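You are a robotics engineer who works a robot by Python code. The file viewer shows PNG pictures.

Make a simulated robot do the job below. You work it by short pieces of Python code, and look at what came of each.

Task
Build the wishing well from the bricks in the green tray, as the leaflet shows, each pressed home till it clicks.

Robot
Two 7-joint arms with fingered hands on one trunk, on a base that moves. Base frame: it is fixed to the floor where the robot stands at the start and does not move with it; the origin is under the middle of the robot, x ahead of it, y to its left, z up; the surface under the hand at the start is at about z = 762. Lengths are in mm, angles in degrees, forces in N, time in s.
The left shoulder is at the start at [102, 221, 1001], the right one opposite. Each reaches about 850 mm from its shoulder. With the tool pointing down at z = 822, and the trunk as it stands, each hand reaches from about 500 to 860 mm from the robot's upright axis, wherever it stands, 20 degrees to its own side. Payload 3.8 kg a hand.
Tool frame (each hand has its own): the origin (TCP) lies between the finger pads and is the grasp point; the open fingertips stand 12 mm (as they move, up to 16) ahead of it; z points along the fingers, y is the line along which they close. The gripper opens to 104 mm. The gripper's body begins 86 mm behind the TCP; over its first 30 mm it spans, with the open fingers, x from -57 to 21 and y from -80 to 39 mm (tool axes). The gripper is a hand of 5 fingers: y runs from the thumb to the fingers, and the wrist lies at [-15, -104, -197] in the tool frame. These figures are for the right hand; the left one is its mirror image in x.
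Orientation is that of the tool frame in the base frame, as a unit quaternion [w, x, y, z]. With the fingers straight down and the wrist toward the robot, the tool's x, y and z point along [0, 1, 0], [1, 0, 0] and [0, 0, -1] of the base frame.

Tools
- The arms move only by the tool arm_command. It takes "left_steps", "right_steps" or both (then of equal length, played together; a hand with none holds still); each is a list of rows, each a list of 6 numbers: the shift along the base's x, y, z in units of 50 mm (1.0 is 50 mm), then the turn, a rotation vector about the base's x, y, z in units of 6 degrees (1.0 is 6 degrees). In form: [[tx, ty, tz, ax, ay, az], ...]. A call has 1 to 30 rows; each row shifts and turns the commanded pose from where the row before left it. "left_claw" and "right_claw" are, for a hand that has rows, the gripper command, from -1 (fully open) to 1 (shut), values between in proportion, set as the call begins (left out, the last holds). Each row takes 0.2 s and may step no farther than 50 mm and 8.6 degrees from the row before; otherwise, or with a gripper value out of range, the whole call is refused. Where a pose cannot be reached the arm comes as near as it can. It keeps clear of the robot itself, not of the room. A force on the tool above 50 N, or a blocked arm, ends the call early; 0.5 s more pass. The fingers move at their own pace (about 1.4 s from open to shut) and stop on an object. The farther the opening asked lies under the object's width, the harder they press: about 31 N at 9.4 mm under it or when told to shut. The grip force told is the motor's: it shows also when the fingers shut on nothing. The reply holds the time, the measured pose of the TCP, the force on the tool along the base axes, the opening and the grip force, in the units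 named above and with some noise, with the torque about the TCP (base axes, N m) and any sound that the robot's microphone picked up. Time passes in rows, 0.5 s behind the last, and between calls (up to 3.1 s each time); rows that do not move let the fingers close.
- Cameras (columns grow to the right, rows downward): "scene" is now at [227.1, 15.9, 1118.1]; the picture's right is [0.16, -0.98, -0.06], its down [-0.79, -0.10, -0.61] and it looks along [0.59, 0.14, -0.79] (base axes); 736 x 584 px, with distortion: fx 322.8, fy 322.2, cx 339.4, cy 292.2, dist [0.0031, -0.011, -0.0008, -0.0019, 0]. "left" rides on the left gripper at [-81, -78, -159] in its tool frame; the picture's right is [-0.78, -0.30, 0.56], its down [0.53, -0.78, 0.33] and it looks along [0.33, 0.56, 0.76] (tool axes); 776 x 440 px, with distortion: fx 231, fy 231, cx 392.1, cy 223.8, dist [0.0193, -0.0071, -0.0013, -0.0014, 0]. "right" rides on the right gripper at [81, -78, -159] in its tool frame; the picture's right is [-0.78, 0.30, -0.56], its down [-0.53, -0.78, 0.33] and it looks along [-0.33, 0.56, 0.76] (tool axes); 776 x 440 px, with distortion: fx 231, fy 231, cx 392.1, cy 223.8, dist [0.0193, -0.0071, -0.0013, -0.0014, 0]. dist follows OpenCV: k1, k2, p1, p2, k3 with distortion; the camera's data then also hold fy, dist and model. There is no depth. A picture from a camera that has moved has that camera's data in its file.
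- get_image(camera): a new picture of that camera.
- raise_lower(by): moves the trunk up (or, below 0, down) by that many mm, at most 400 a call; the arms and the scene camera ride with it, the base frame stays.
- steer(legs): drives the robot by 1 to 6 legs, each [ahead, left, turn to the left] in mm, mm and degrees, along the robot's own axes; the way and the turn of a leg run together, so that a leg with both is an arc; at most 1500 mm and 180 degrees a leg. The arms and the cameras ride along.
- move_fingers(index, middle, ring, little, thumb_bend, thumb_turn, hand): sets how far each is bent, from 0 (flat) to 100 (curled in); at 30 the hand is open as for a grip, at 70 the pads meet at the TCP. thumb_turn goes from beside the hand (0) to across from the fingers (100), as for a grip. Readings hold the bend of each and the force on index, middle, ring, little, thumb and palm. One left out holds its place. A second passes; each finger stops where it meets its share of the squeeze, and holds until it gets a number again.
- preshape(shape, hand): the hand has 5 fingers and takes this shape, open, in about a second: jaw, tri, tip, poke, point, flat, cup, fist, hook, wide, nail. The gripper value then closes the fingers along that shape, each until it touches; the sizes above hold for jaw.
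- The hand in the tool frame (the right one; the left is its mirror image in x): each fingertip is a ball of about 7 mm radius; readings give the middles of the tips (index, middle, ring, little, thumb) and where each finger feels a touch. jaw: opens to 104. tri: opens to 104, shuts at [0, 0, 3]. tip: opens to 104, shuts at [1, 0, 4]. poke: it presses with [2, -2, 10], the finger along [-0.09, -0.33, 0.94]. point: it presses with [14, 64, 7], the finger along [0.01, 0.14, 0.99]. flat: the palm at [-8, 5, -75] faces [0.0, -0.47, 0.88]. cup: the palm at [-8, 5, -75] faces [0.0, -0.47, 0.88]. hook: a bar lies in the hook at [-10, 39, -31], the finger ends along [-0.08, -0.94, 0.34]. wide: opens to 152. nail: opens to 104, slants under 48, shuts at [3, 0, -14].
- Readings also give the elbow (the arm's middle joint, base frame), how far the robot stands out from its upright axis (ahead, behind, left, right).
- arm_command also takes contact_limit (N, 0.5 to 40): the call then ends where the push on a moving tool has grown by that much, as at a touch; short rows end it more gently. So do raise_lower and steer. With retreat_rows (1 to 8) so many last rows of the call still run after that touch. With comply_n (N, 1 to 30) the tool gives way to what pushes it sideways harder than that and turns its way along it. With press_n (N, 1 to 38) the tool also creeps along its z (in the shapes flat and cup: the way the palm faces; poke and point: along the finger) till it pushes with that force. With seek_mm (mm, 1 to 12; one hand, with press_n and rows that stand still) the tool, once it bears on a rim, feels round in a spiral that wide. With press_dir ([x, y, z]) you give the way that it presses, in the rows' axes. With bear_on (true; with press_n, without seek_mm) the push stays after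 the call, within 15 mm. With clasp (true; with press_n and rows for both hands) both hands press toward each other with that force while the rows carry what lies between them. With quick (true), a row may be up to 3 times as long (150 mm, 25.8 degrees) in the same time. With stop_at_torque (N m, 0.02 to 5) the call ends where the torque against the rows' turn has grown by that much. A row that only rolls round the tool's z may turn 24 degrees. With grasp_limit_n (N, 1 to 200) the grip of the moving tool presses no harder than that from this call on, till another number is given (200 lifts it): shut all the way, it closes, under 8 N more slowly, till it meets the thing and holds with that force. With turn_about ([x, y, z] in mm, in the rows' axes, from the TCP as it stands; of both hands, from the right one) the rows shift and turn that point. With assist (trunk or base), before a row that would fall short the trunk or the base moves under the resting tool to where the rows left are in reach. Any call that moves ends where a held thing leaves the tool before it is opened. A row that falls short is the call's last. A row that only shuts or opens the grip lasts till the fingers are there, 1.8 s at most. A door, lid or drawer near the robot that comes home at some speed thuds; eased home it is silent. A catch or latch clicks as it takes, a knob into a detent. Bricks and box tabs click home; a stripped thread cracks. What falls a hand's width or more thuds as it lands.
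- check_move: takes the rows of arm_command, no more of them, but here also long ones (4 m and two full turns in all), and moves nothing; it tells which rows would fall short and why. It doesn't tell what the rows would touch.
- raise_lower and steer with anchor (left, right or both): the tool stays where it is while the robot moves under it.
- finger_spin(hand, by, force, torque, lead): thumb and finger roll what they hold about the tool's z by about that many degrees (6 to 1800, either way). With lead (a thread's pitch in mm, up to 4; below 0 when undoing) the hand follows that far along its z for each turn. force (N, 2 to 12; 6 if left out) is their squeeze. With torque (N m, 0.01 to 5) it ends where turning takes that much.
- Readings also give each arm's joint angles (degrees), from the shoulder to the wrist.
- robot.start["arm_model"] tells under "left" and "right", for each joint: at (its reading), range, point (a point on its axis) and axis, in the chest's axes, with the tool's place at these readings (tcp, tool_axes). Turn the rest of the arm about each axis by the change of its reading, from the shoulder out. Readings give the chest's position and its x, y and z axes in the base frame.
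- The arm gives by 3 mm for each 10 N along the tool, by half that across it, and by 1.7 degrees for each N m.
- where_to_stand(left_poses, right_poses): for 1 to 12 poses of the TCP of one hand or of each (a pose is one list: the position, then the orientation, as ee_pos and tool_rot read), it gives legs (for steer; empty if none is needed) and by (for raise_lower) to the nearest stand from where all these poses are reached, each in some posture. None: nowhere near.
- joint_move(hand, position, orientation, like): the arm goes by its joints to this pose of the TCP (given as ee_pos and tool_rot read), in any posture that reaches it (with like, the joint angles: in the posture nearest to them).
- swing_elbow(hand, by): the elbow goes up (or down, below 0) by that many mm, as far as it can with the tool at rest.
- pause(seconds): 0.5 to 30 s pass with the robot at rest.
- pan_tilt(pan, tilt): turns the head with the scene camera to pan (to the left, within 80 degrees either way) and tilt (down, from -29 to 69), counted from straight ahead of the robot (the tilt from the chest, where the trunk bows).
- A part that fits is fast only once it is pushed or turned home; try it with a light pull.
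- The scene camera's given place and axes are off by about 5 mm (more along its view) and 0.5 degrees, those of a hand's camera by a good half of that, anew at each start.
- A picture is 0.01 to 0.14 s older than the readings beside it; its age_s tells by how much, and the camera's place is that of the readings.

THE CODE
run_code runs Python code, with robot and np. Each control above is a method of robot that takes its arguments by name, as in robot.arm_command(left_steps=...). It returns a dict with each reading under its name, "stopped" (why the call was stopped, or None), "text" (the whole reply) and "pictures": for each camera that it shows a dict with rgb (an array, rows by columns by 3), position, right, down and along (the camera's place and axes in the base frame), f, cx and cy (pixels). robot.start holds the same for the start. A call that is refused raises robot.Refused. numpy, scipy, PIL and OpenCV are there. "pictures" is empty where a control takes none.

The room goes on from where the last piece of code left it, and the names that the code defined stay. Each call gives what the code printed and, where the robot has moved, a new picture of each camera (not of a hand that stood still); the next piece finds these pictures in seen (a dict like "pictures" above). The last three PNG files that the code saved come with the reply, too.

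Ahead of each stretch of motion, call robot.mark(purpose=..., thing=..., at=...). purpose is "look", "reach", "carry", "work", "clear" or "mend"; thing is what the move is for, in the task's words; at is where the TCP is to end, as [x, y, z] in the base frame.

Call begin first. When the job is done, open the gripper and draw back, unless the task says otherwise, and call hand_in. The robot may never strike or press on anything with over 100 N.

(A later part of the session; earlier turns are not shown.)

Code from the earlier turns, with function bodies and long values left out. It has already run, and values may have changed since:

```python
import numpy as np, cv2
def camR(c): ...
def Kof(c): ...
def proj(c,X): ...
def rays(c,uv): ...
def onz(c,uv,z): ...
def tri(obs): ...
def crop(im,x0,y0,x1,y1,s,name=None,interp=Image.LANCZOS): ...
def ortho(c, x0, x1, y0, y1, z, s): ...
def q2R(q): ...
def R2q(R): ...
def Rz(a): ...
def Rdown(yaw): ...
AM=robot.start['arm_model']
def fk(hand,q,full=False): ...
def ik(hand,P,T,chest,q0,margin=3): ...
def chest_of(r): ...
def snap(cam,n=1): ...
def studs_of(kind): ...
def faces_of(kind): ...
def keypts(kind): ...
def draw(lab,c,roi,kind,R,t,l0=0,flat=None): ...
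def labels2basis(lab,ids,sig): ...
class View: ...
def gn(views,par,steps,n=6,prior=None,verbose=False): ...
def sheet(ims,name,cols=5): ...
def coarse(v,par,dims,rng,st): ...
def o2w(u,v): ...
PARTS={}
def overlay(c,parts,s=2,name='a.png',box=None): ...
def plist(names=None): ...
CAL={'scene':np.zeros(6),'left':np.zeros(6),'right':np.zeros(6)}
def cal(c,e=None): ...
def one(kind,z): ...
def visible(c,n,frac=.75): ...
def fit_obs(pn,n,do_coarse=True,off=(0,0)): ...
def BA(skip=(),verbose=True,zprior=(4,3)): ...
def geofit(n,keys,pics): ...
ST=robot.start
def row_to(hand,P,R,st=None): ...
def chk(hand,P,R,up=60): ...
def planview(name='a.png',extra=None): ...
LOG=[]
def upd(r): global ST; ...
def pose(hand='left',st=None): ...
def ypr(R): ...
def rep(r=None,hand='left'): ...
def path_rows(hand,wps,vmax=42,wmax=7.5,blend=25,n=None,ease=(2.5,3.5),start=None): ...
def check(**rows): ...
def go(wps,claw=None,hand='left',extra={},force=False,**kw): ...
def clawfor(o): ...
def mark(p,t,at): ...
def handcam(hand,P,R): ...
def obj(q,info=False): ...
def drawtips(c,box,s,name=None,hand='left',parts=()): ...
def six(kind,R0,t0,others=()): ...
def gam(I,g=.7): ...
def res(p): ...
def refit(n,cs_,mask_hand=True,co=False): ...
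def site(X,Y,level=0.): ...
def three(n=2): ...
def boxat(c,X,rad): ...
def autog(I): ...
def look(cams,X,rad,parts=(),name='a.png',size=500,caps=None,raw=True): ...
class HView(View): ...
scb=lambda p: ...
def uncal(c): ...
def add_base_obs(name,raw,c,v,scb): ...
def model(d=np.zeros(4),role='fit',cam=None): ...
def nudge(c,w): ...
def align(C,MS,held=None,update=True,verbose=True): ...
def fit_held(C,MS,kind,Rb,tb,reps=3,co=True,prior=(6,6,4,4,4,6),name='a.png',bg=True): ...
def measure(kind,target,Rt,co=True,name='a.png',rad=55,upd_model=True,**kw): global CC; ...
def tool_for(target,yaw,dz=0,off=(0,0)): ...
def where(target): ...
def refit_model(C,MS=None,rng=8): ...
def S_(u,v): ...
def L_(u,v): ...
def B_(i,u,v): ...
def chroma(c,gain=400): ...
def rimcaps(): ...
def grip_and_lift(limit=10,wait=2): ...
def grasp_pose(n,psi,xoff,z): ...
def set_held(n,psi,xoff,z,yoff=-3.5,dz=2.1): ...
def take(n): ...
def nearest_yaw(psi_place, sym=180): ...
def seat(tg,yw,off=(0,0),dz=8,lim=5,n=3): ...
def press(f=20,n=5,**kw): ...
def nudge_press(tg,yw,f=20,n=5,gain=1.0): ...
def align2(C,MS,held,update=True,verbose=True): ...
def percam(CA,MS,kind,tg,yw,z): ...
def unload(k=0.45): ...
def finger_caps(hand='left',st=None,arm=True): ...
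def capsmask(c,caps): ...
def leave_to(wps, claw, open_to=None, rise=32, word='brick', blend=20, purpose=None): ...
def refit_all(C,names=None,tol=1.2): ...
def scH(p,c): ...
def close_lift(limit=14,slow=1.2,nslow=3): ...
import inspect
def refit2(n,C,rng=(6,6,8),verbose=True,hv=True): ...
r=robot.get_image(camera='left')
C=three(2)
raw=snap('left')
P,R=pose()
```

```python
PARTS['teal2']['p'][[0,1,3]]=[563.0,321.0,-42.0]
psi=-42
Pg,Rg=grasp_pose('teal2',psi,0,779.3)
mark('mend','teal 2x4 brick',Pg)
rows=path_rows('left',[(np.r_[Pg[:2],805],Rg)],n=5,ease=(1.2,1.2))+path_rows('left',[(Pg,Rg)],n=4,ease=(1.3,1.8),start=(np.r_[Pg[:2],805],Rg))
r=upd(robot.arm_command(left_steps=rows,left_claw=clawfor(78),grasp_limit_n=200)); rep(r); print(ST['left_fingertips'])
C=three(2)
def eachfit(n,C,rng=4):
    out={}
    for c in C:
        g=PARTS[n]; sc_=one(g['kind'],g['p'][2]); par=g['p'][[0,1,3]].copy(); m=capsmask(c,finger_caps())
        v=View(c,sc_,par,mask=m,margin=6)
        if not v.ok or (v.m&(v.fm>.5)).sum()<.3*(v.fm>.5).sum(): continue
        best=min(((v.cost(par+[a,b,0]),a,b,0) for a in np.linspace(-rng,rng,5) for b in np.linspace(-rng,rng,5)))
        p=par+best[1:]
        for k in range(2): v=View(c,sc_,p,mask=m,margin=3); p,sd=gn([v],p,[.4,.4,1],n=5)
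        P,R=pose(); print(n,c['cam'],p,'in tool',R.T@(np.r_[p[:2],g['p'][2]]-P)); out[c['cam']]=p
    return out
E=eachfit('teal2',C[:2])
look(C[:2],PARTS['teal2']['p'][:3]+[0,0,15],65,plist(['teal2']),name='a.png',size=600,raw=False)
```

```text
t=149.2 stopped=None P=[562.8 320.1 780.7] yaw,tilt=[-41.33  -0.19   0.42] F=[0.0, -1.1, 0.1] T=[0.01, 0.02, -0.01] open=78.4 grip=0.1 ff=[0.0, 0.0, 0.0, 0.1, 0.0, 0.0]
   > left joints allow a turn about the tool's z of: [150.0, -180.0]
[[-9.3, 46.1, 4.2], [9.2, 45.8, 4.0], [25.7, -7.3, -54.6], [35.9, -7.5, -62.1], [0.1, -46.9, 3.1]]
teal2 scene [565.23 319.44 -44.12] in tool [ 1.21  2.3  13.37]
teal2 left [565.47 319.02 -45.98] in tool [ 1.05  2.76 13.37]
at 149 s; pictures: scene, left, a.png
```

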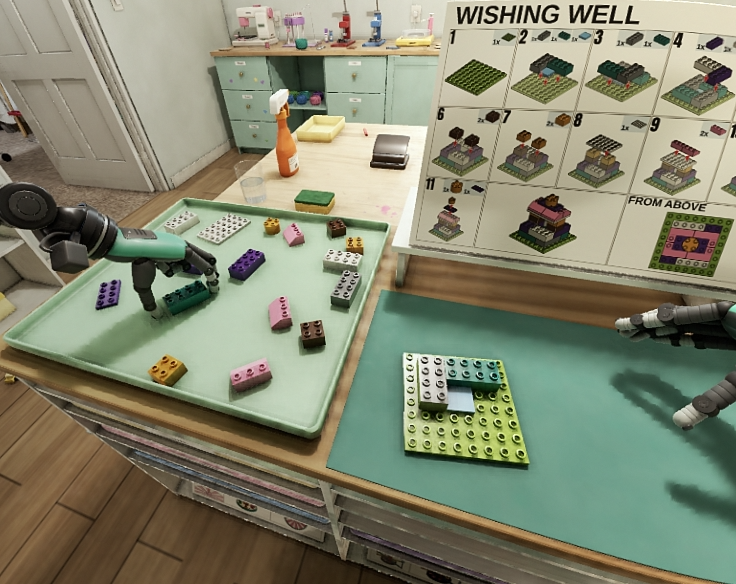

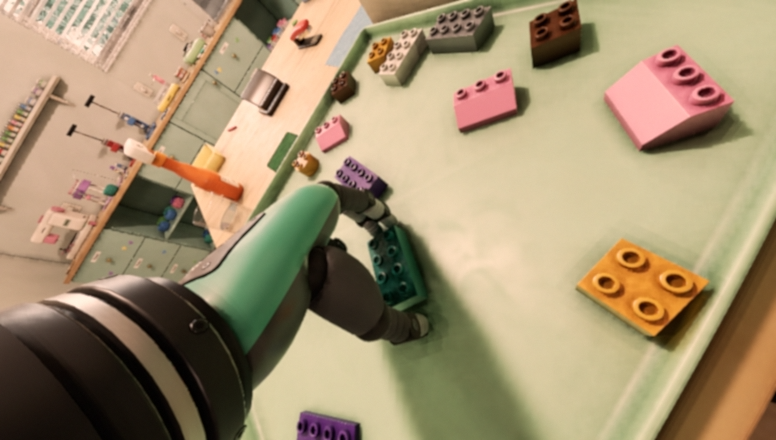

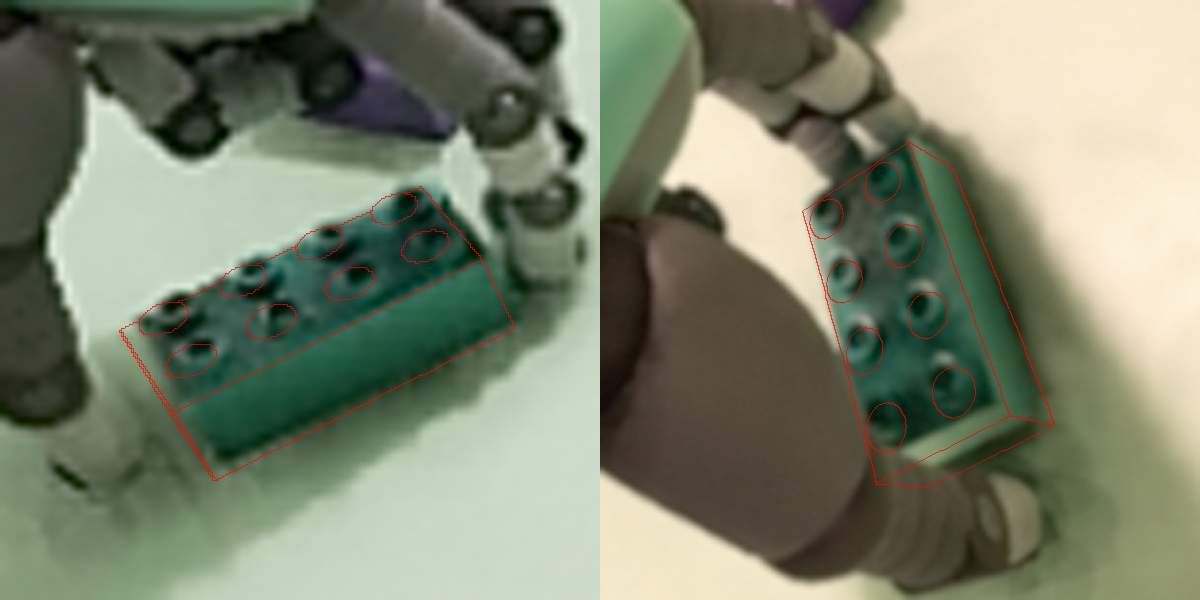

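```python
PARTS['teal2']['p'][[0,1,3]]=[565.3,319.3,-45.0]
P,R=pose(); d=R@[1.1,0,0]
rows=[[d[0]/50,d[1]/50,0,0,0,-3/6]]+[[0,0,.01,0,0,0]]*8
r=upd(robot.arm_command(left_steps=rows,left_claw=1,grasp_limit_n=14)); rep(r); print(ST['left_fingertips'], ST.get('left_touch'))
C=three(1); look(C[:2],PARTS['teal2']['p'][:3]+[0,0,15],65,plist(['teal2']),name='a.png',size=600,raw=False)
```

```text
t=151.4 stopped=None P=[563.4 320.3 787.8] yaw,tilt=[-44.35  -0.19   0.17] F=[1.6, -1.3, 5.5] T=[-0.03, -0.05, -0.02] open=54.1 grip=0.0 ff=[0.1, 0.1, 0.1, 0.0, 0.1, 0.1]
   > left joints allow a turn about the tool's z of: [150.0, -200.0]
[[-9.1, 25.7, 3.3], [8.8, 24.8, 4.6], [25.7, -7.3, -54.6], [37.6, -7.7, -61.3], [-0.3, -46.2, 3.2]] [None, None, None, None, [0.4, -33.8, 2.7]]
at 151 s; pictures: scene, left, a.png
```

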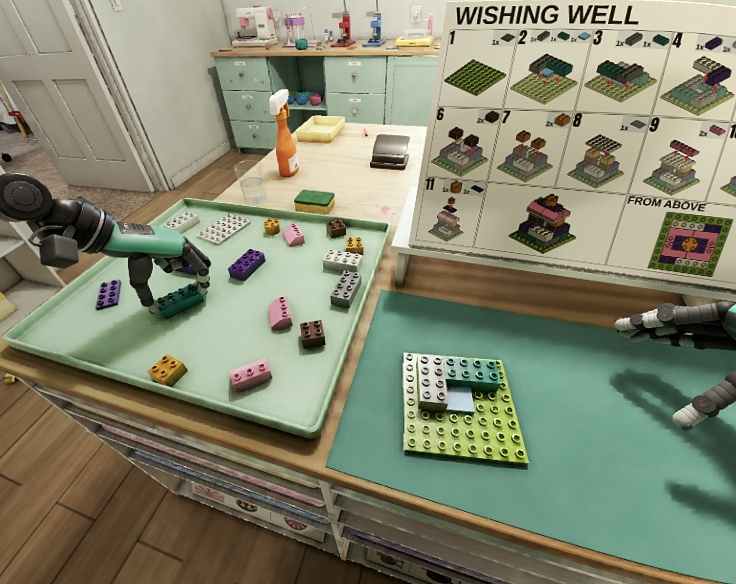

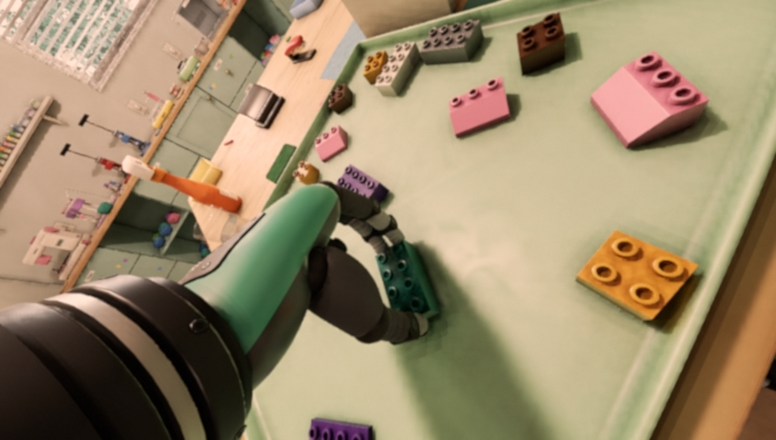

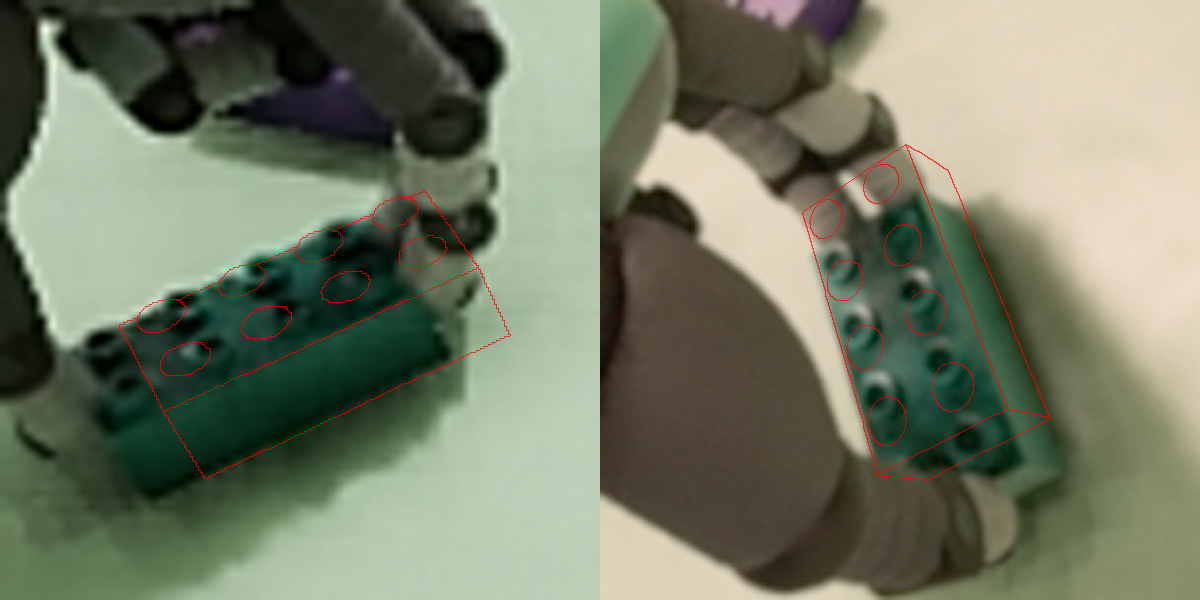

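```python
r=upd(robot.pause(seconds=0.5)); rep(r); print(ST['left_fingertips'], r.get('left_touch'))
C=three(2); look(C,pose()[0],60,[],name='a.png',size=500,raw=False)
for L in LOG:
    if 'left_ee_pos' not in L: continue
    P=np.array(L['left_ee_pos']); 
    if P[1]<20 and L['left_shape']=='nail':
        T=np.array(L['left_fingertips'])
        print(L['time_s'],P,'F',L['left_ft_force'],'o',L['left_opening'],'g',L['left_grip_force'],'ff',L['left_finger forces'][:2],L['left_finger forces'][4],'tips',T[[0,4],1:].ravel(), [t for t in (L.get('left_touch') or []) if t], L.get('heard'))
```

```text
t=151.9 stopped=None P=[563.3 318.4 790.6] yaw,tilt=[-44.35  -0.09   0.21] F=[3.6, -3.4, 12.7] T=[0.09, 0.08, 0.02] open=50.0 grip=0.0 ff=[0.2, 0.1, 0.0, 0.0, 0.4, 0.0]
   > left_mean force: [1.42, -1.71, 6.81]
   > right_mean force: [0.22, -0.45, 0.07]
[[-9.6, 20.6, 4.4], [9.0, 20.7, 4.0], [25.7, -7.3, -54.6], [37.6, -7.7, -61.3], [0.6, -48.1, 2.5]] None
60.5 [452.2 -93.5 797.3] F [0.5, 0.0, 0.6] o 0.0 g 4.9 ff [0.0, 0.0] 0.0 tips [  2.7 -14.   -8.1 -14.1] [] None
62.0 [451.  -96.2 774.9] F [0.2, 0.1, 0.6] o 0.0 g 5.3 ff [0.0, 0.0] 0.0 tips [  2.7 -14.   -8.1 -14.1] [] None
64.0 [451.8 -93.1 769.7] F [-0.8, 0.2, -0.6] o 0.0 g 4.9 ff [0.0, 0.0] 0.1 tips [  2.5 -12.1  -7.4 -16. ] [] None
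65.3 [451.3 -93.7 764.8] F [-0.6, 0.9, 12.8] o 0.0 g 5.2 ff [10.4, 0.0] 22.0 tips [  3.  -14.5  -7.2 -15.7] [[-7.0, 1.6, -9.2], [-3.2, -5.0, -9.8]] None
66.8 [451.5 -94.1 764.5] F [0.2, 1.7, 19.9] o 0.0 g 5.1 ff [0.0, 0.0] 41.5 tips [  3.6 -13.8  -7.2 -15.7] [[-0.4, -4.8, -10.2]] click
68.4 [452.2 -93.  777.7] F [-0.1, -0.8, -0.4] o 7.3 g 0.0 ff [0.0, 0.0] 4.1 tips [  9.7 -14.4 -13.7 -13.4] [[-2.2, -15.5, -6.7]] None
70.2 [455.8 -93.5 767.4] F [-0.2, 1.7, 3.9] o 5.6 g 0.0 ff [6.8, 0.1] 28.3 tips [  8.9 -13.8 -11.8 -15.5] [[-6.6, 6.2, -8.7], [-2.7, -10.6, -6.4]] pop
71.5 [455.4 -93.4 766.4] F [-2.4, 2.6, 9.8] o 5.9 g 0.1 ff [10.8, 0.0] 19.4 tips [  8.9 -13.8 -11.2 -14.6] [[-6.8, 6.6, -7.6], [-3.2, -10.8, -5.9]] None
73.0 [447.8 -94.3 765.2] F [-6.2, 4.7, 23.5] o 26.5 g 0.1 ff [23.6, 0.1] 9.8 tips [ 15.8 -15.  -19.8 -17.3] [[-5.9, 14.8, -7.6], [-1.6, -20.0, -9.3]] click
76.5 [443.  -94.6 765.1] F [3.6, -2.2, 10.3] o 47.3 g 20.0 ff [29.2, 0.0] 21.8 tips [ 37.8 -11.7 -30.5 -13.8] [[-2.2, 36.8, -5.2], [1.8, -24.8, -6.1]] None
77.8 [437.7 -93.2 775.1] F [0.3, -0.2, 0.0] o 54.5 g 0.0 ff [0.0, 0.0] 0.0 tips [ 39.6  -7.1 -33.5 -12. ] [] None
at 152 s; pictures: scene, left, a.png
```

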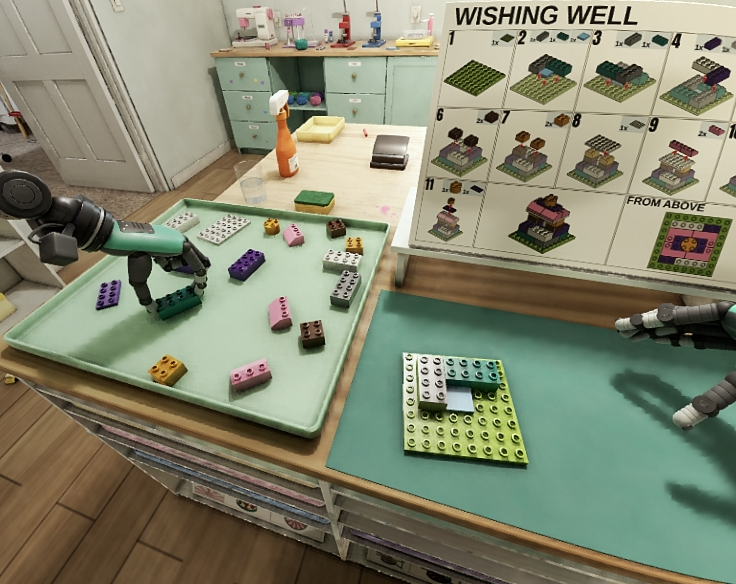

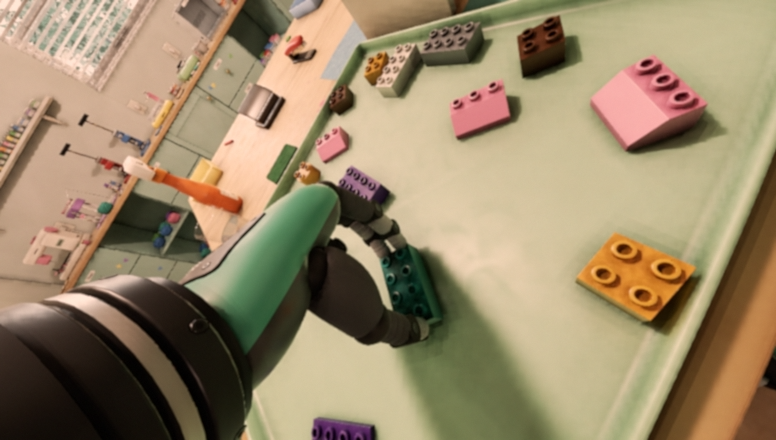

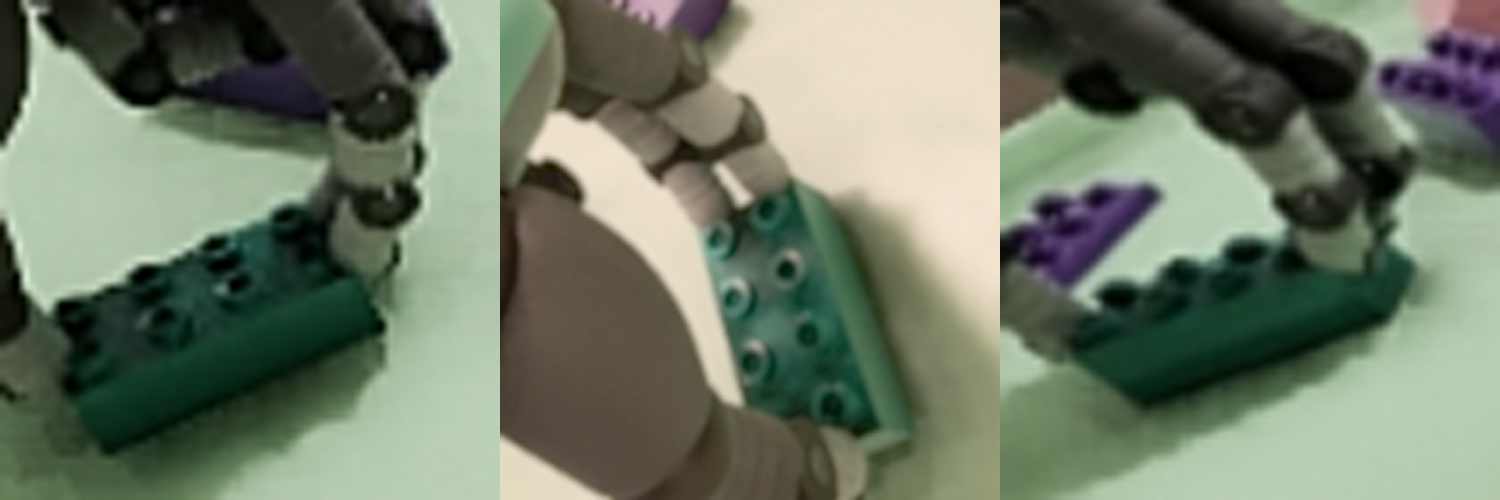

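```python
C=three(2); look(C,pose()[0],60,[],name='b.png',size=500,raw=False)
P,R=pose(); mark('mend','teal 2x4 brick',P+[0,0,16])
r=upd(robot.arm_command(left_steps=[[0,0,.12,0,0,0],[0,0,.16,0,0,0],[0,0,.12,0,0,0]],left_claw=clawfor(74),grasp_limit_n=200)); rep(r); print(ST['left_fingertips'], r.get('left_touch'))
C=three(2); look(C,pose()[0]-[0,0,20],70,[],name='a.png',size=500,raw=False)
```

```text
t=153.0 stopped=None P=[564.4 321.8 804.7] yaw,tilt=[-44.46  -0.07   0.47] F=[0.4, 0.6, -0.2] T=[0.0, -0.01, -0.02] open=71.0 grip=0.1 ff=[0.0, 0.0, 0.1, 0.0, 0.0, 0.1]
   > left joints allow a turn about the tool's z of: [140.0, -190.0]
[[-8.9, 44.0, 4.2], [9.2, 43.7, 3.8], [25.7, -7.3, -54.6], [36.7, -7.5, -62.0], [-0.3, -45.3, 3.5]] None
at 153 s; pictures: scene, left, b.png, a.png
```

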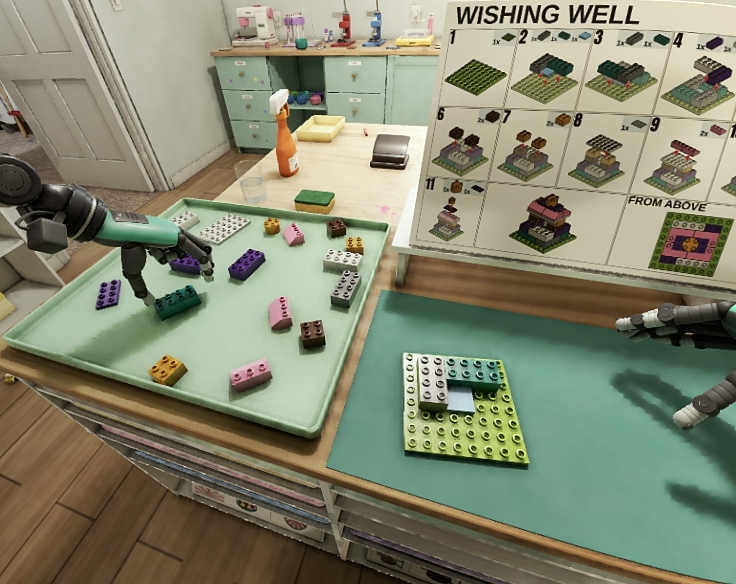

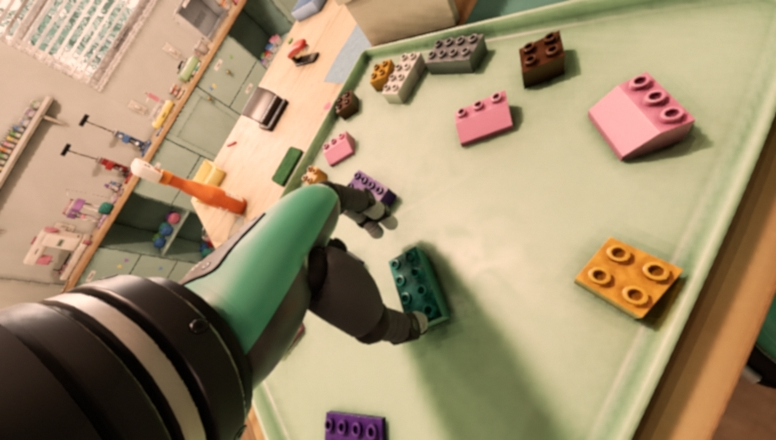

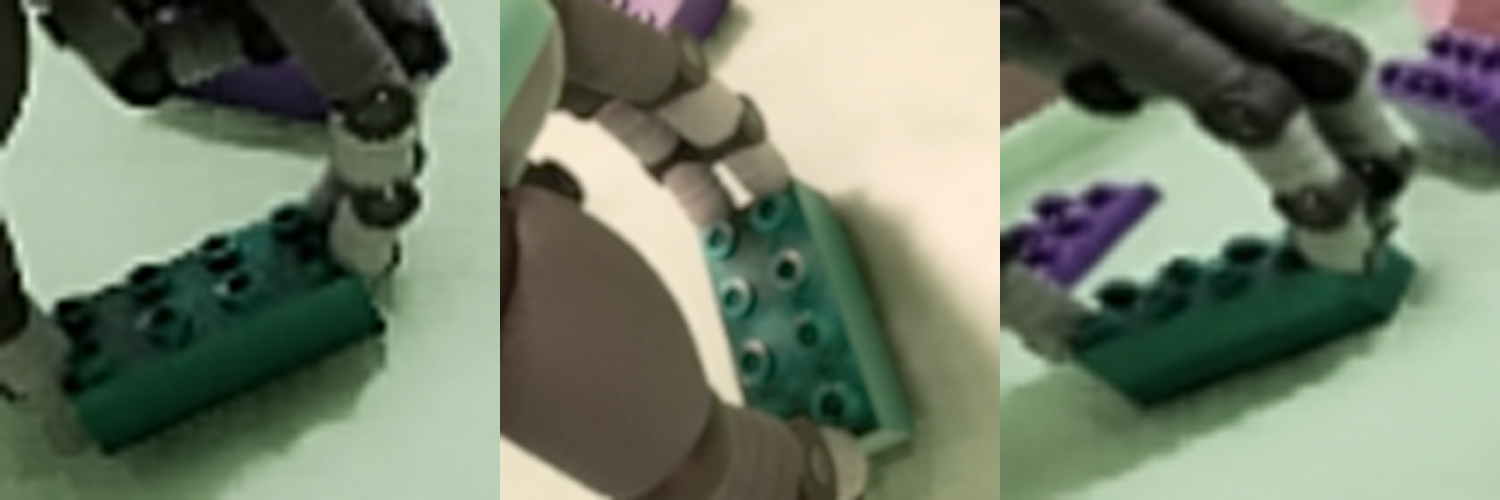

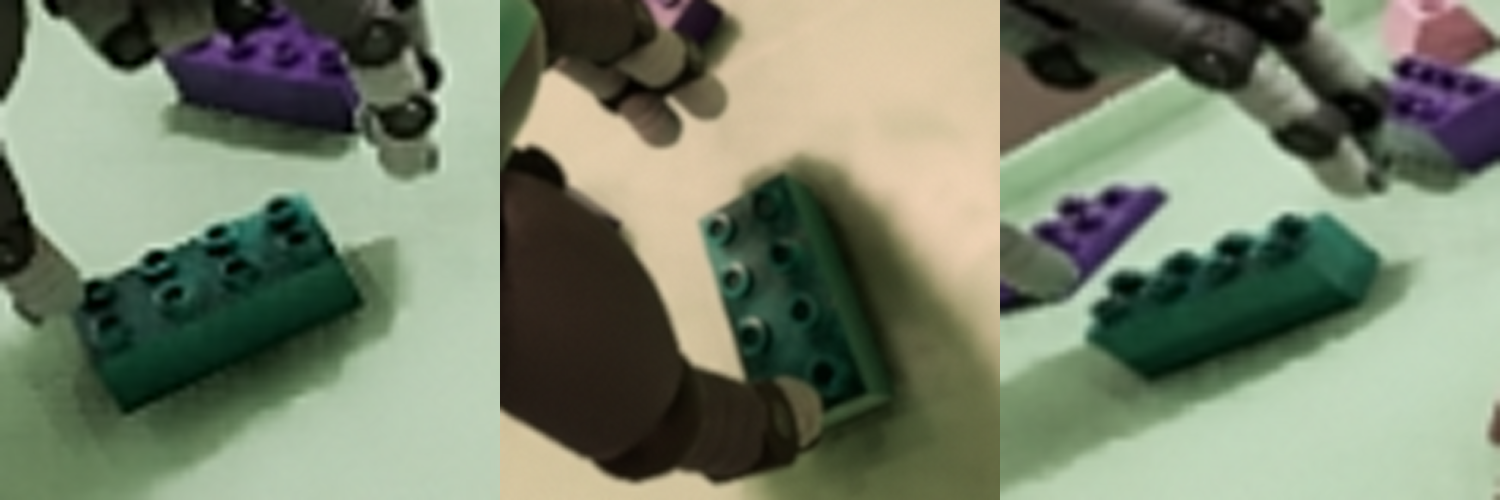

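```python
PARTS['teal2']['p'][[0,1,3]]=[554,330,-45]
C=three(3)
E=eachfit('teal2',C[:2],rng=6)
PARTS['teal2']['p'][[0,1,3]]=E['scene']
look(C[:2],PARTS['teal2']['p'][:3]+[0,0,15],65,plist(['teal2']),name='a.png',size=600,raw=False)
import numpy as np
A=np.array([[L['left_bend'][0],L['left_fingertips'][0][1],L['left_bend'][1],L['left_fingertips'][1][1],L['left_bend'][4],L['left_fingertips'][4][1],L['left_opening']] for L in LOG if L.get('left_shape')=='tri'])
for i in(0,2,4):
    p=np.polyfit(A[:,i+1],A[:,i],2); print(p, np.polyval(p,np.array([18,22,30,36,38,45])*(1 if i<4 else -1)), np.std(np.polyval(p,A[:,i+1])-A[:,i]))
print(LOG[-4]['left_bend'],LOG[-3]['left_bend'],LOG[-2]['left_bend'],LOG[-1]['left_bend'])
for psi in(180,-180,150,-150): 
    print(psi,chk('left',site(-32,6,25),Rdown(psi)))
```

```text
teal2 scene [553.5  330.16 -45.88] in tool [ -1.42 -13.45  37.46]
teal2 left [552.58 330.67 -46.48] in tool [ -1.71 -14.46  37.47]
[-0.   -0.65 73.67] [61.38 58.5  52.59 48.02 46.47 40.95] 0.6464977706954793
[-0.   -0.69 74.29] [61.56 58.63 52.65 48.07 46.53 41.04] 0.5433186718923128
[-0.    0.65 73.97] [61.9  59.14 53.51 49.2  47.75 42.61] 1.3900900878237819
[40.0, 40.0, 95.0, 96.0, 40.0, 99.0] [55.0, 56.0, 95.0, 96.0, 42.0, 99.0] [59.0, 59.0, 95.0, 96.0, 42.0, 99.0] [42.0, 42.0, 95.0, 96.0, 44.0, 99.0]
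180 (True, 'every row is in reach')
-180 (True, 'every row is in reach')
150 (True, 'every row is in reach')
-150 (True, 'every row is in reach')
at 153 s; pictures: scene, a.png
```

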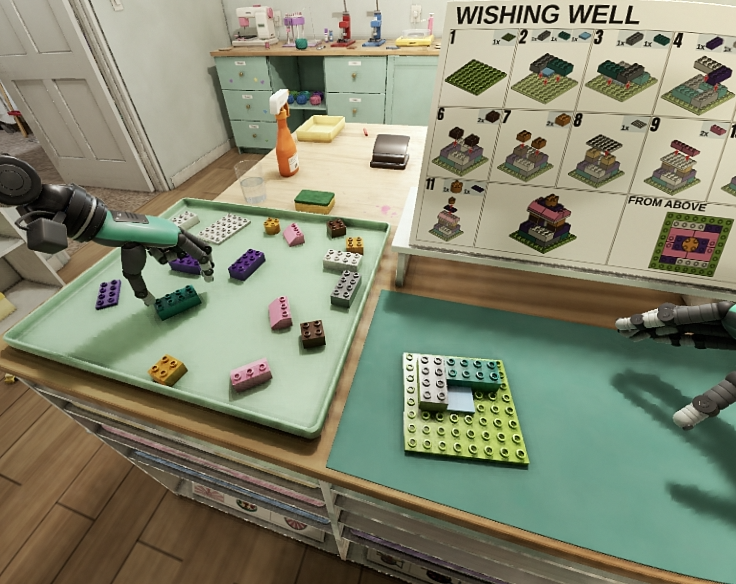

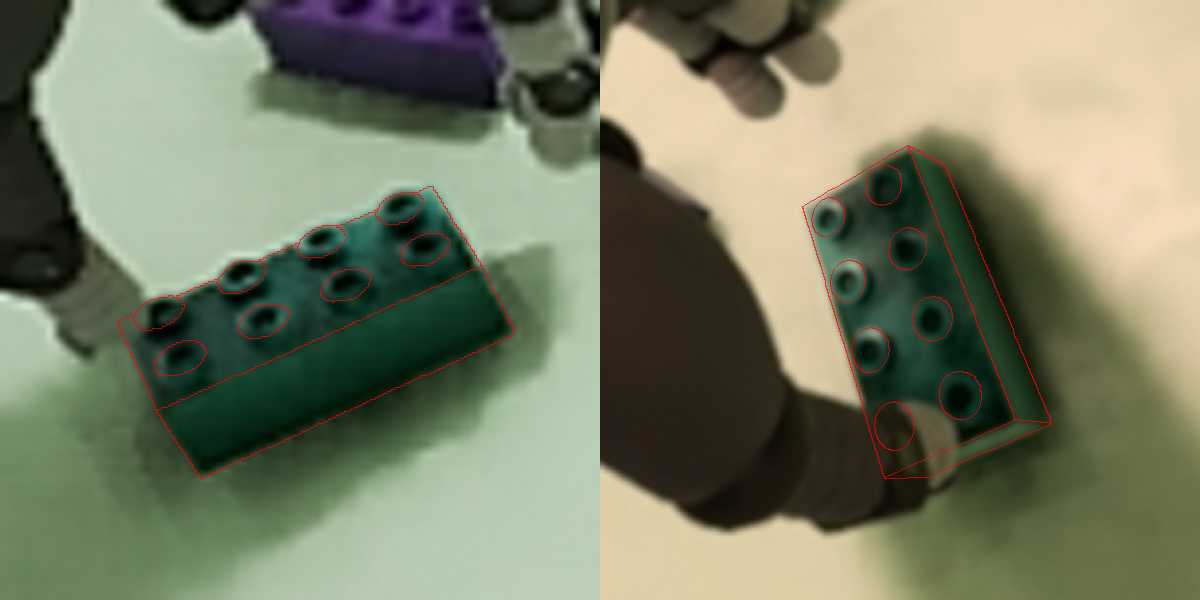

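```python
PARTS['teal2']['p'][[0,1,3]]=[553.1,330.4,-46.1]
psi=-46.1
Pg,Rg=grasp_pose('teal2',psi,0,779.0)
mark('mend','teal 2x4 brick',Pg)
go([(np.r_[Pg[:2],802],Rg),(Pg,Rg)],blend=6,n=6,ease=(1.3,1.8)); print(ST['left_fingertips'],ST['left_bend'])
r=upd(robot.move_fingers(hand='left',index=47,middle=47,thumb_bend=48)); rep(r); print(ST['left_fingertips'],ST['left_bend'],r.get('left_touch'))
C=three(1); look(C[:2],PARTS['teal2']['p'][:3]+[0,0,15],65,plist(['teal2']),name='a.png',size=600,raw=False)
```

```text
t=154.5 stopped=None P=[552.5 329.3 778.2] yaw,tilt=[-46.21   0.     0.  ] F=[-0.1, -0.4, -0.6] T=[0.02, -0.02, -0.02] open=71.0 grip=0.0 ff=[0.0, 0.0, 0.0, 0.0, 0.1, 0.0]
   > left joints allow a turn about the tool's z of: [150.0, -190.0]
[[-8.9, 44.0, 4.2], [9.2, 43.7, 3.8], [25.7, -7.3, -54.6], [36.7, -7.5, -62.0], [-0.3, -45.3, 3.5]] [42.0, 42.0, 95.0, 96.0, 44.0, 99.0]
t=155.3 stopped=None P=[552.7 330.  779.9] yaw,tilt=[-46.21  -0.11  -0.04] F=[0.0, -0.2, 1.0] T=[0.01, -0.06, 0.01] open=61.1 grip=0.0 ff=[0.0, 0.0, 0.2, 0.0, 0.1, 0.1]
   > left_mean force: [0.16, -0.13, 0.54]
   > right_mean force: [0.1, -0.11, 0.19]
[[-5.7, 37.7, 3.7], [10.7, 37.7, 4.1], [25.7, -7.3, -54.6], [37.5, -7.8, -61.6], [-0.9, -37.6, 3.2]] [47.0, 46.0, 95.0, 96.0, 48.0, 99.0] None
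at 155 s; pictures: scene, left, a.png
```

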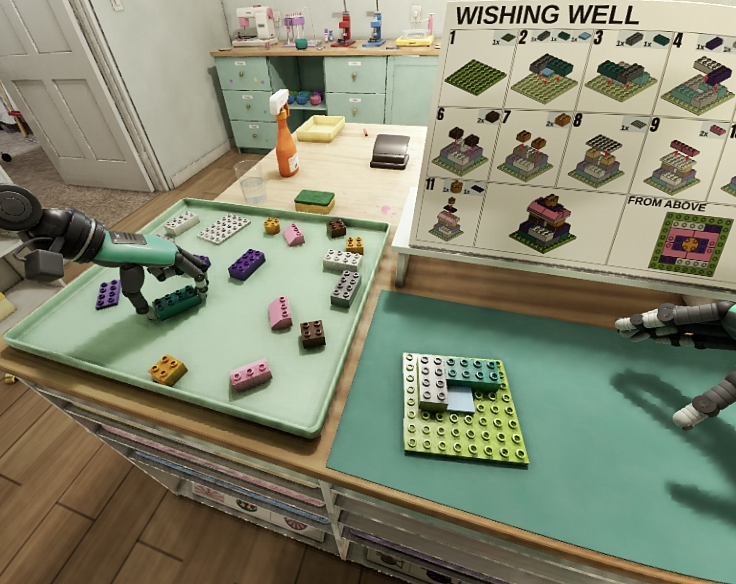

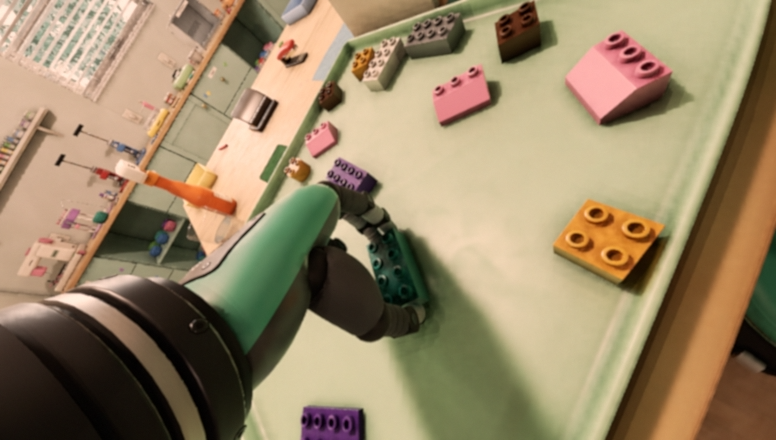

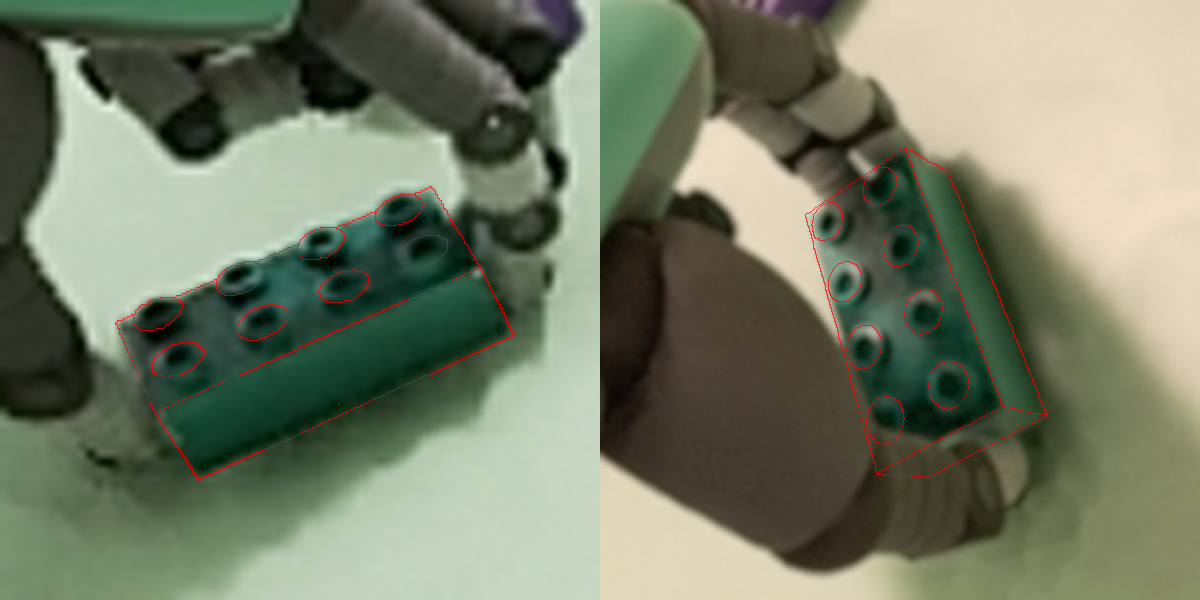

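```python
r=upd(robot.move_fingers(hand='left',index=48.4,middle=48.2,thumb_bend=49.2)); rep(r); print(ST['left_fingertips'],ST['left_bend'],r.get('left_touch'))
C=three(1); look(C[:2],PARTS['teal2']['p'][:3]+[0,0,15],65,plist(['teal2']),name='a.png',size=600,raw=False)
```

```text
t=156.4 stopped=None P=[552.7 329.8 780.2] yaw,tilt=[-46.21  -0.11  -0.04] F=[0.8, -0.7, 2.2] T=[0.03, 0.0, -0.02] open=59.8 grip=0.0 ff=[0.0, 0.0, 0.0, 0.1, 0.0, 0.0]
   > left_mean force: [0.23, -0.11, 2.18]
   > right_mean force: [0.05, 0.09, 0.03]
[[-5.4, 36.9, 3.9], [11.5, 36.7, 4.2], [25.7, -7.3, -54.6], [37.5, -7.8, -61.6], [-0.9, -37.6, 3.2]] [47.0, 47.0, 95.0, 96.0, 49.0, 99.0] None
at 156 s; pictures: scene, a.png
```

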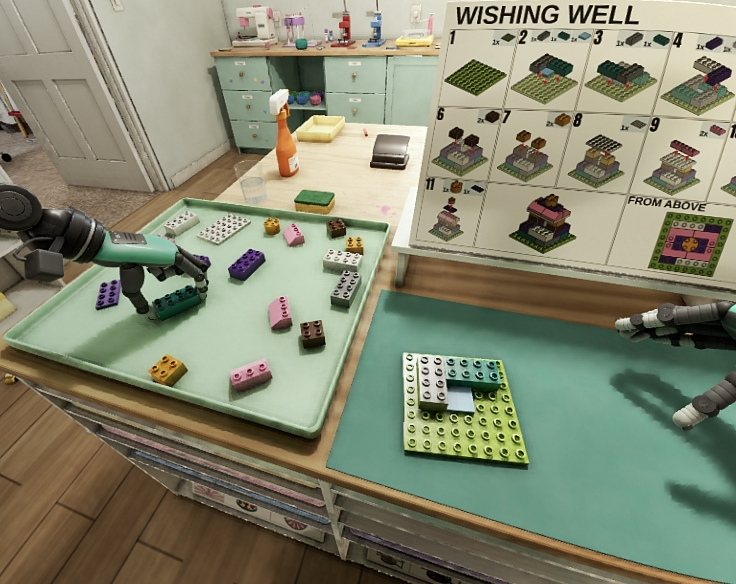

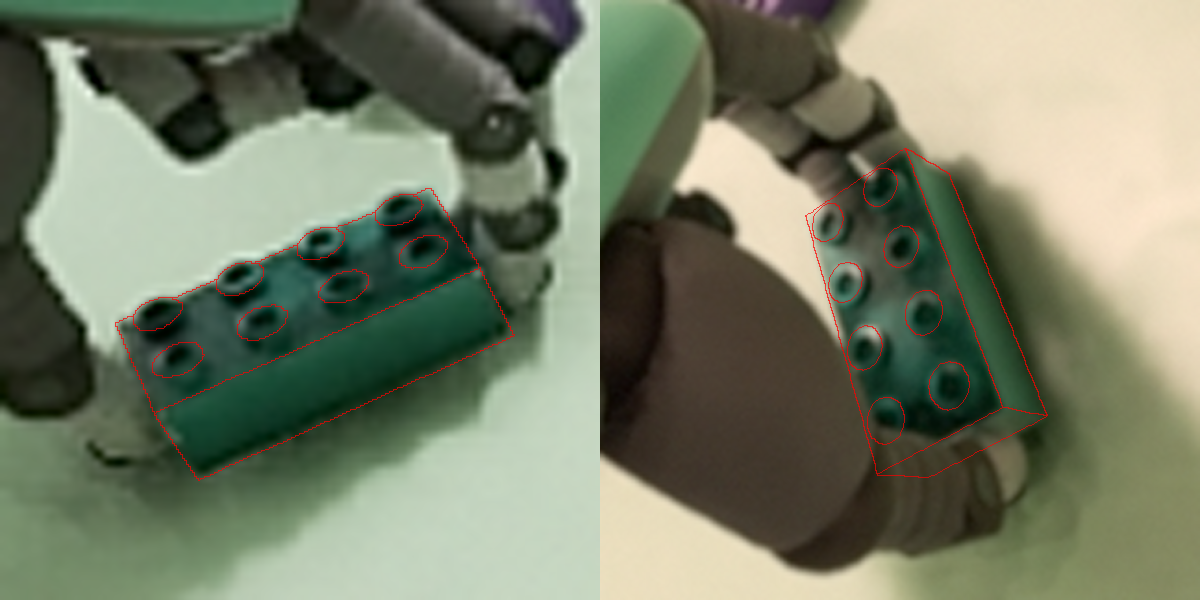

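```python
r=upd(robot.arm_command(left_steps=[[0,0,.2,0,0,0],[0,0,.25,0,0,0]])); rep(r); print(ST['left_fingertips'],ST['left_bend'],r.get('left_touch'))
C=three(1); look(C,PARTS['teal2']['p'][:3]+[0,0,25],65,plist(['teal2']),name='a.png',size=500,raw=False)
```

```text
t=157.1 stopped=None P=[551.3 328.9 801.1] yaw,tilt=[-46.06  -0.06  -0.15] F=[0.3, -0.3, 0.8] T=[0.04, -0.03, 0.02] open=56.9 grip=0.1 ff=[0.2, 0.0, 0.1, 0.0, 0.0, 0.1]
   > left joints allow a turn about the tool's z of: [150.0, -190.0]
[[-6.4, 36.4, 3.5], [11.2, 35.8, 3.3], [24.1, -7.4, -56.6], [36.0, -8.4, -62.2], [-0.9, -36.0, 2.7]] [48.0, 48.0, 95.0, 96.0, 50.0, 99.0] None
at 157 s; pictures: scene, left, a.png
```

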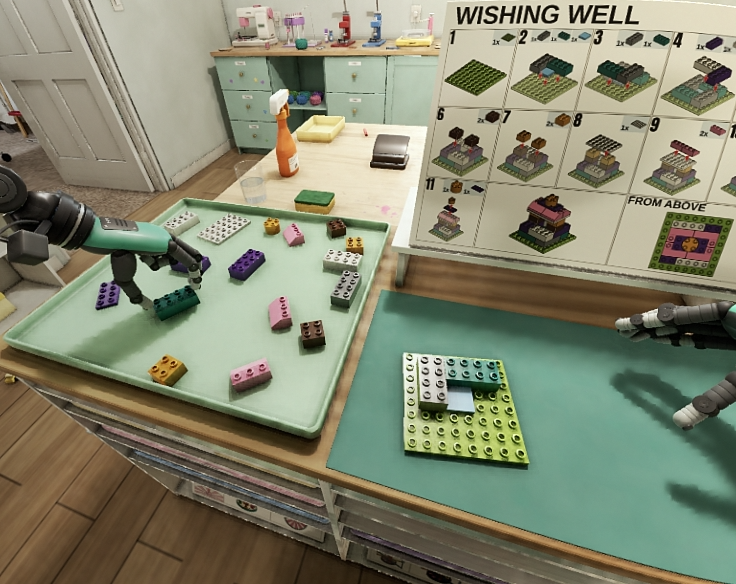

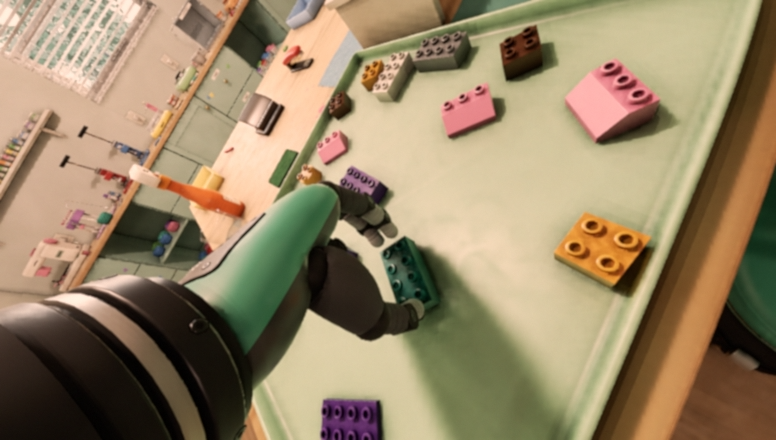

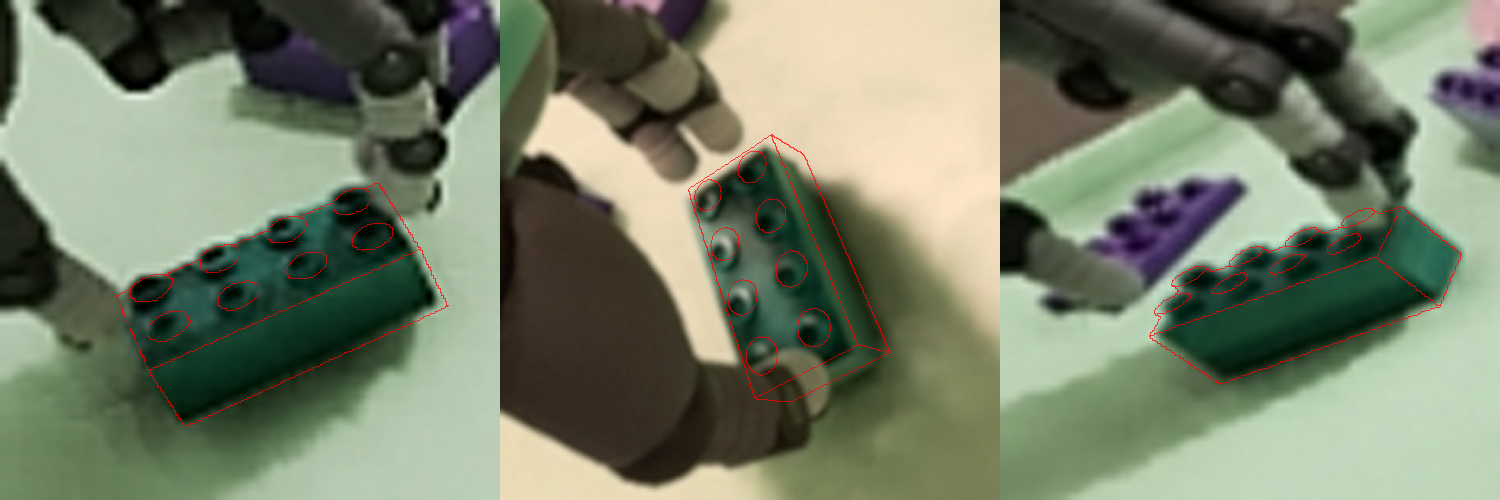

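```python
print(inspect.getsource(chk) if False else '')
P,R=pose()
def tryrows(wps,**kw):
    rows=path_rows('left',wps,**kw); r=robot.check_move(left_steps=rows[:30]); print(len(rows),r['text'][:500]); return rows
g=np.array([553,330,781.])
tryrows([(g+[0,0,35],Rdown(-100)),(g+[0,0,30],Rdown(-136)),(g,Rdown(-136))])
tryrows([(g+[0,0,35],Rdown(-136)),(np.r_[site(-32,6)[:2],830],Rdown(-180)),(site(-32,6,15),Rdown(-180))],vmax=48,wmax=8.2,ease=(1,1))
tryrows([(g+[0,0,35],Rdown(44)),(g,Rdown(44))])
ch=chest_of(ST)
for P_,psi in[(g,-136),(site(-32,6,15),-180),(site(-32,-6,35),-180),(site(-6,32,35),90)]:
    q=np.array(ST['left_joint angles']); 
    for a in np.linspace(0,1,12)[1:]:
        q,e1,e2=ik('left',P+(P_-P)*a,Rdown(-46+(psi+46)*a),ch,q)
    p,t,pts,ax=fk('left',q,True); print(psi,q,e1,e2,'elbow',ch[0]+ch[1]@pts[3])
print(np.array(AM['left']['range']).T)
```

```text
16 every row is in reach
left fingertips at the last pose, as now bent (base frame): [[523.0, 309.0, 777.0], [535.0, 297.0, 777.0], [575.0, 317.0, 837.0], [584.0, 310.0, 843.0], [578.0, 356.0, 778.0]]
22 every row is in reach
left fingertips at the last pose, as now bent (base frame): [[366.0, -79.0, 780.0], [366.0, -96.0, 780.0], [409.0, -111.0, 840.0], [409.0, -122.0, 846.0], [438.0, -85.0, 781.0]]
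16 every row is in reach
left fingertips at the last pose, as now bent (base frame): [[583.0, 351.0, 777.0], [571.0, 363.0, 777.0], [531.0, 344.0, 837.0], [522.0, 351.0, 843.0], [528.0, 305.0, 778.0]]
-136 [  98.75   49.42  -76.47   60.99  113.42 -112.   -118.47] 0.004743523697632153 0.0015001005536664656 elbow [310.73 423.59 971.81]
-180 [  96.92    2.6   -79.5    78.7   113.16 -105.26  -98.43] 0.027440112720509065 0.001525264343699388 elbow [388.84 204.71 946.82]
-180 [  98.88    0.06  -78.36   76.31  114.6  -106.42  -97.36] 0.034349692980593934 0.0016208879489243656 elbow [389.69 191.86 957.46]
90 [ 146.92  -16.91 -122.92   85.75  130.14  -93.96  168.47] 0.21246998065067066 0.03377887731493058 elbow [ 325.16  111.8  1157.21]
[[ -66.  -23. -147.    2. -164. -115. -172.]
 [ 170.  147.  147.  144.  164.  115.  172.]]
at 157 s; pictures: scene
```

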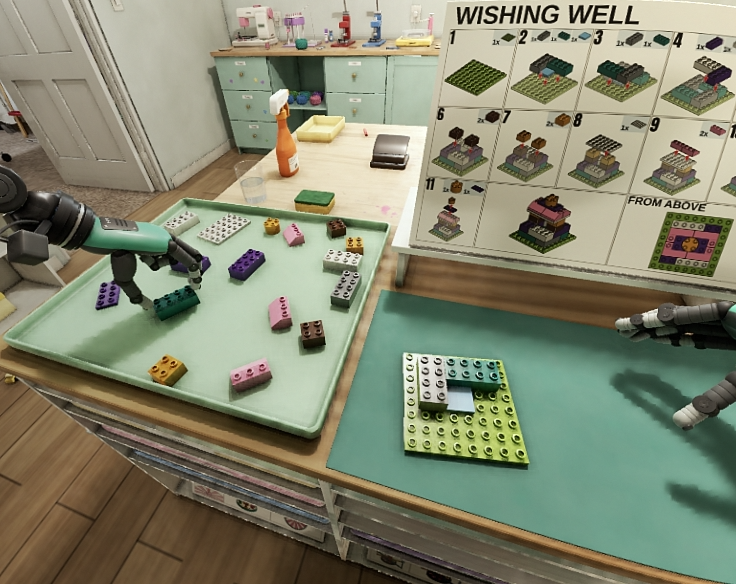

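```python
C=three(3); E=eachfit('teal2',C[:2])
PARTS['teal2']['p'][[0,1,3]]=(E['scene']*2+E['left'])/3
psi=PARTS['teal2']['p'][3]-90
Pg,Rg=grasp_pose('teal2',psi,-10,780.3); Pg=Pg+Rg@[0,-1.0,0]
mark('mend','teal 2x4 brick',Pg)
go([(np.r_[Pg[:2],806],Rdown(psi+8)),(np.r_[Pg[:2],800],Rg),(Pg,Rg)],claw=clawfor(44),blend=10,extra=dict(grasp_limit_n=200)); print(ST['left_fingertips'],ST['left_shape'],ST['left_joint angles'])
C=three(2); E=eachfit('teal2',C[:2])
look(C,PARTS['teal2']['p'][:3]+[0,0,15],65,plist(['teal2']),name='a.png',size=500,raw=False)
```

```text
teal2 scene [552.97 331.74 -45.44] in tool [ 3.14 -0.97 33.79]
teal2 left [552.71 333.55 -45.32] in tool [ 4.2  -2.45 33.78]
t=160.6 stopped=None P=[561.3 325.8 781.3] yaw,tilt=[-135.39   -0.11    0.04] F=[0.3, 0.3, 1.2] T=[-0.02, 0.04, 0.01] open=43.9 grip=0.1 ff=[0.0, 0.0, 0.0, 0.0, 0.0, 0.0]
   > left joints allow a turn about the tool's z of: [60.0, -280.0]
[[-8.7, 28.7, 3.3], [8.9, 29.2, 3.2], [25.1, -6.9, -55.3], [36.6, -7.8, -60.3], [1.0, -29.4, 2.2]] tri [97.1, 47.2, -72.2, 58.7, 110.7, -113.3, -117.9]
teal2 scene [552.01 331.39 -46.16] in tool [-10.51   2.66  13.98]
teal2 left [549.47 328.25 -46.02] in tool [-10.06   6.67  13.99]
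at 161 s; pictures: scene, left, a.png
```

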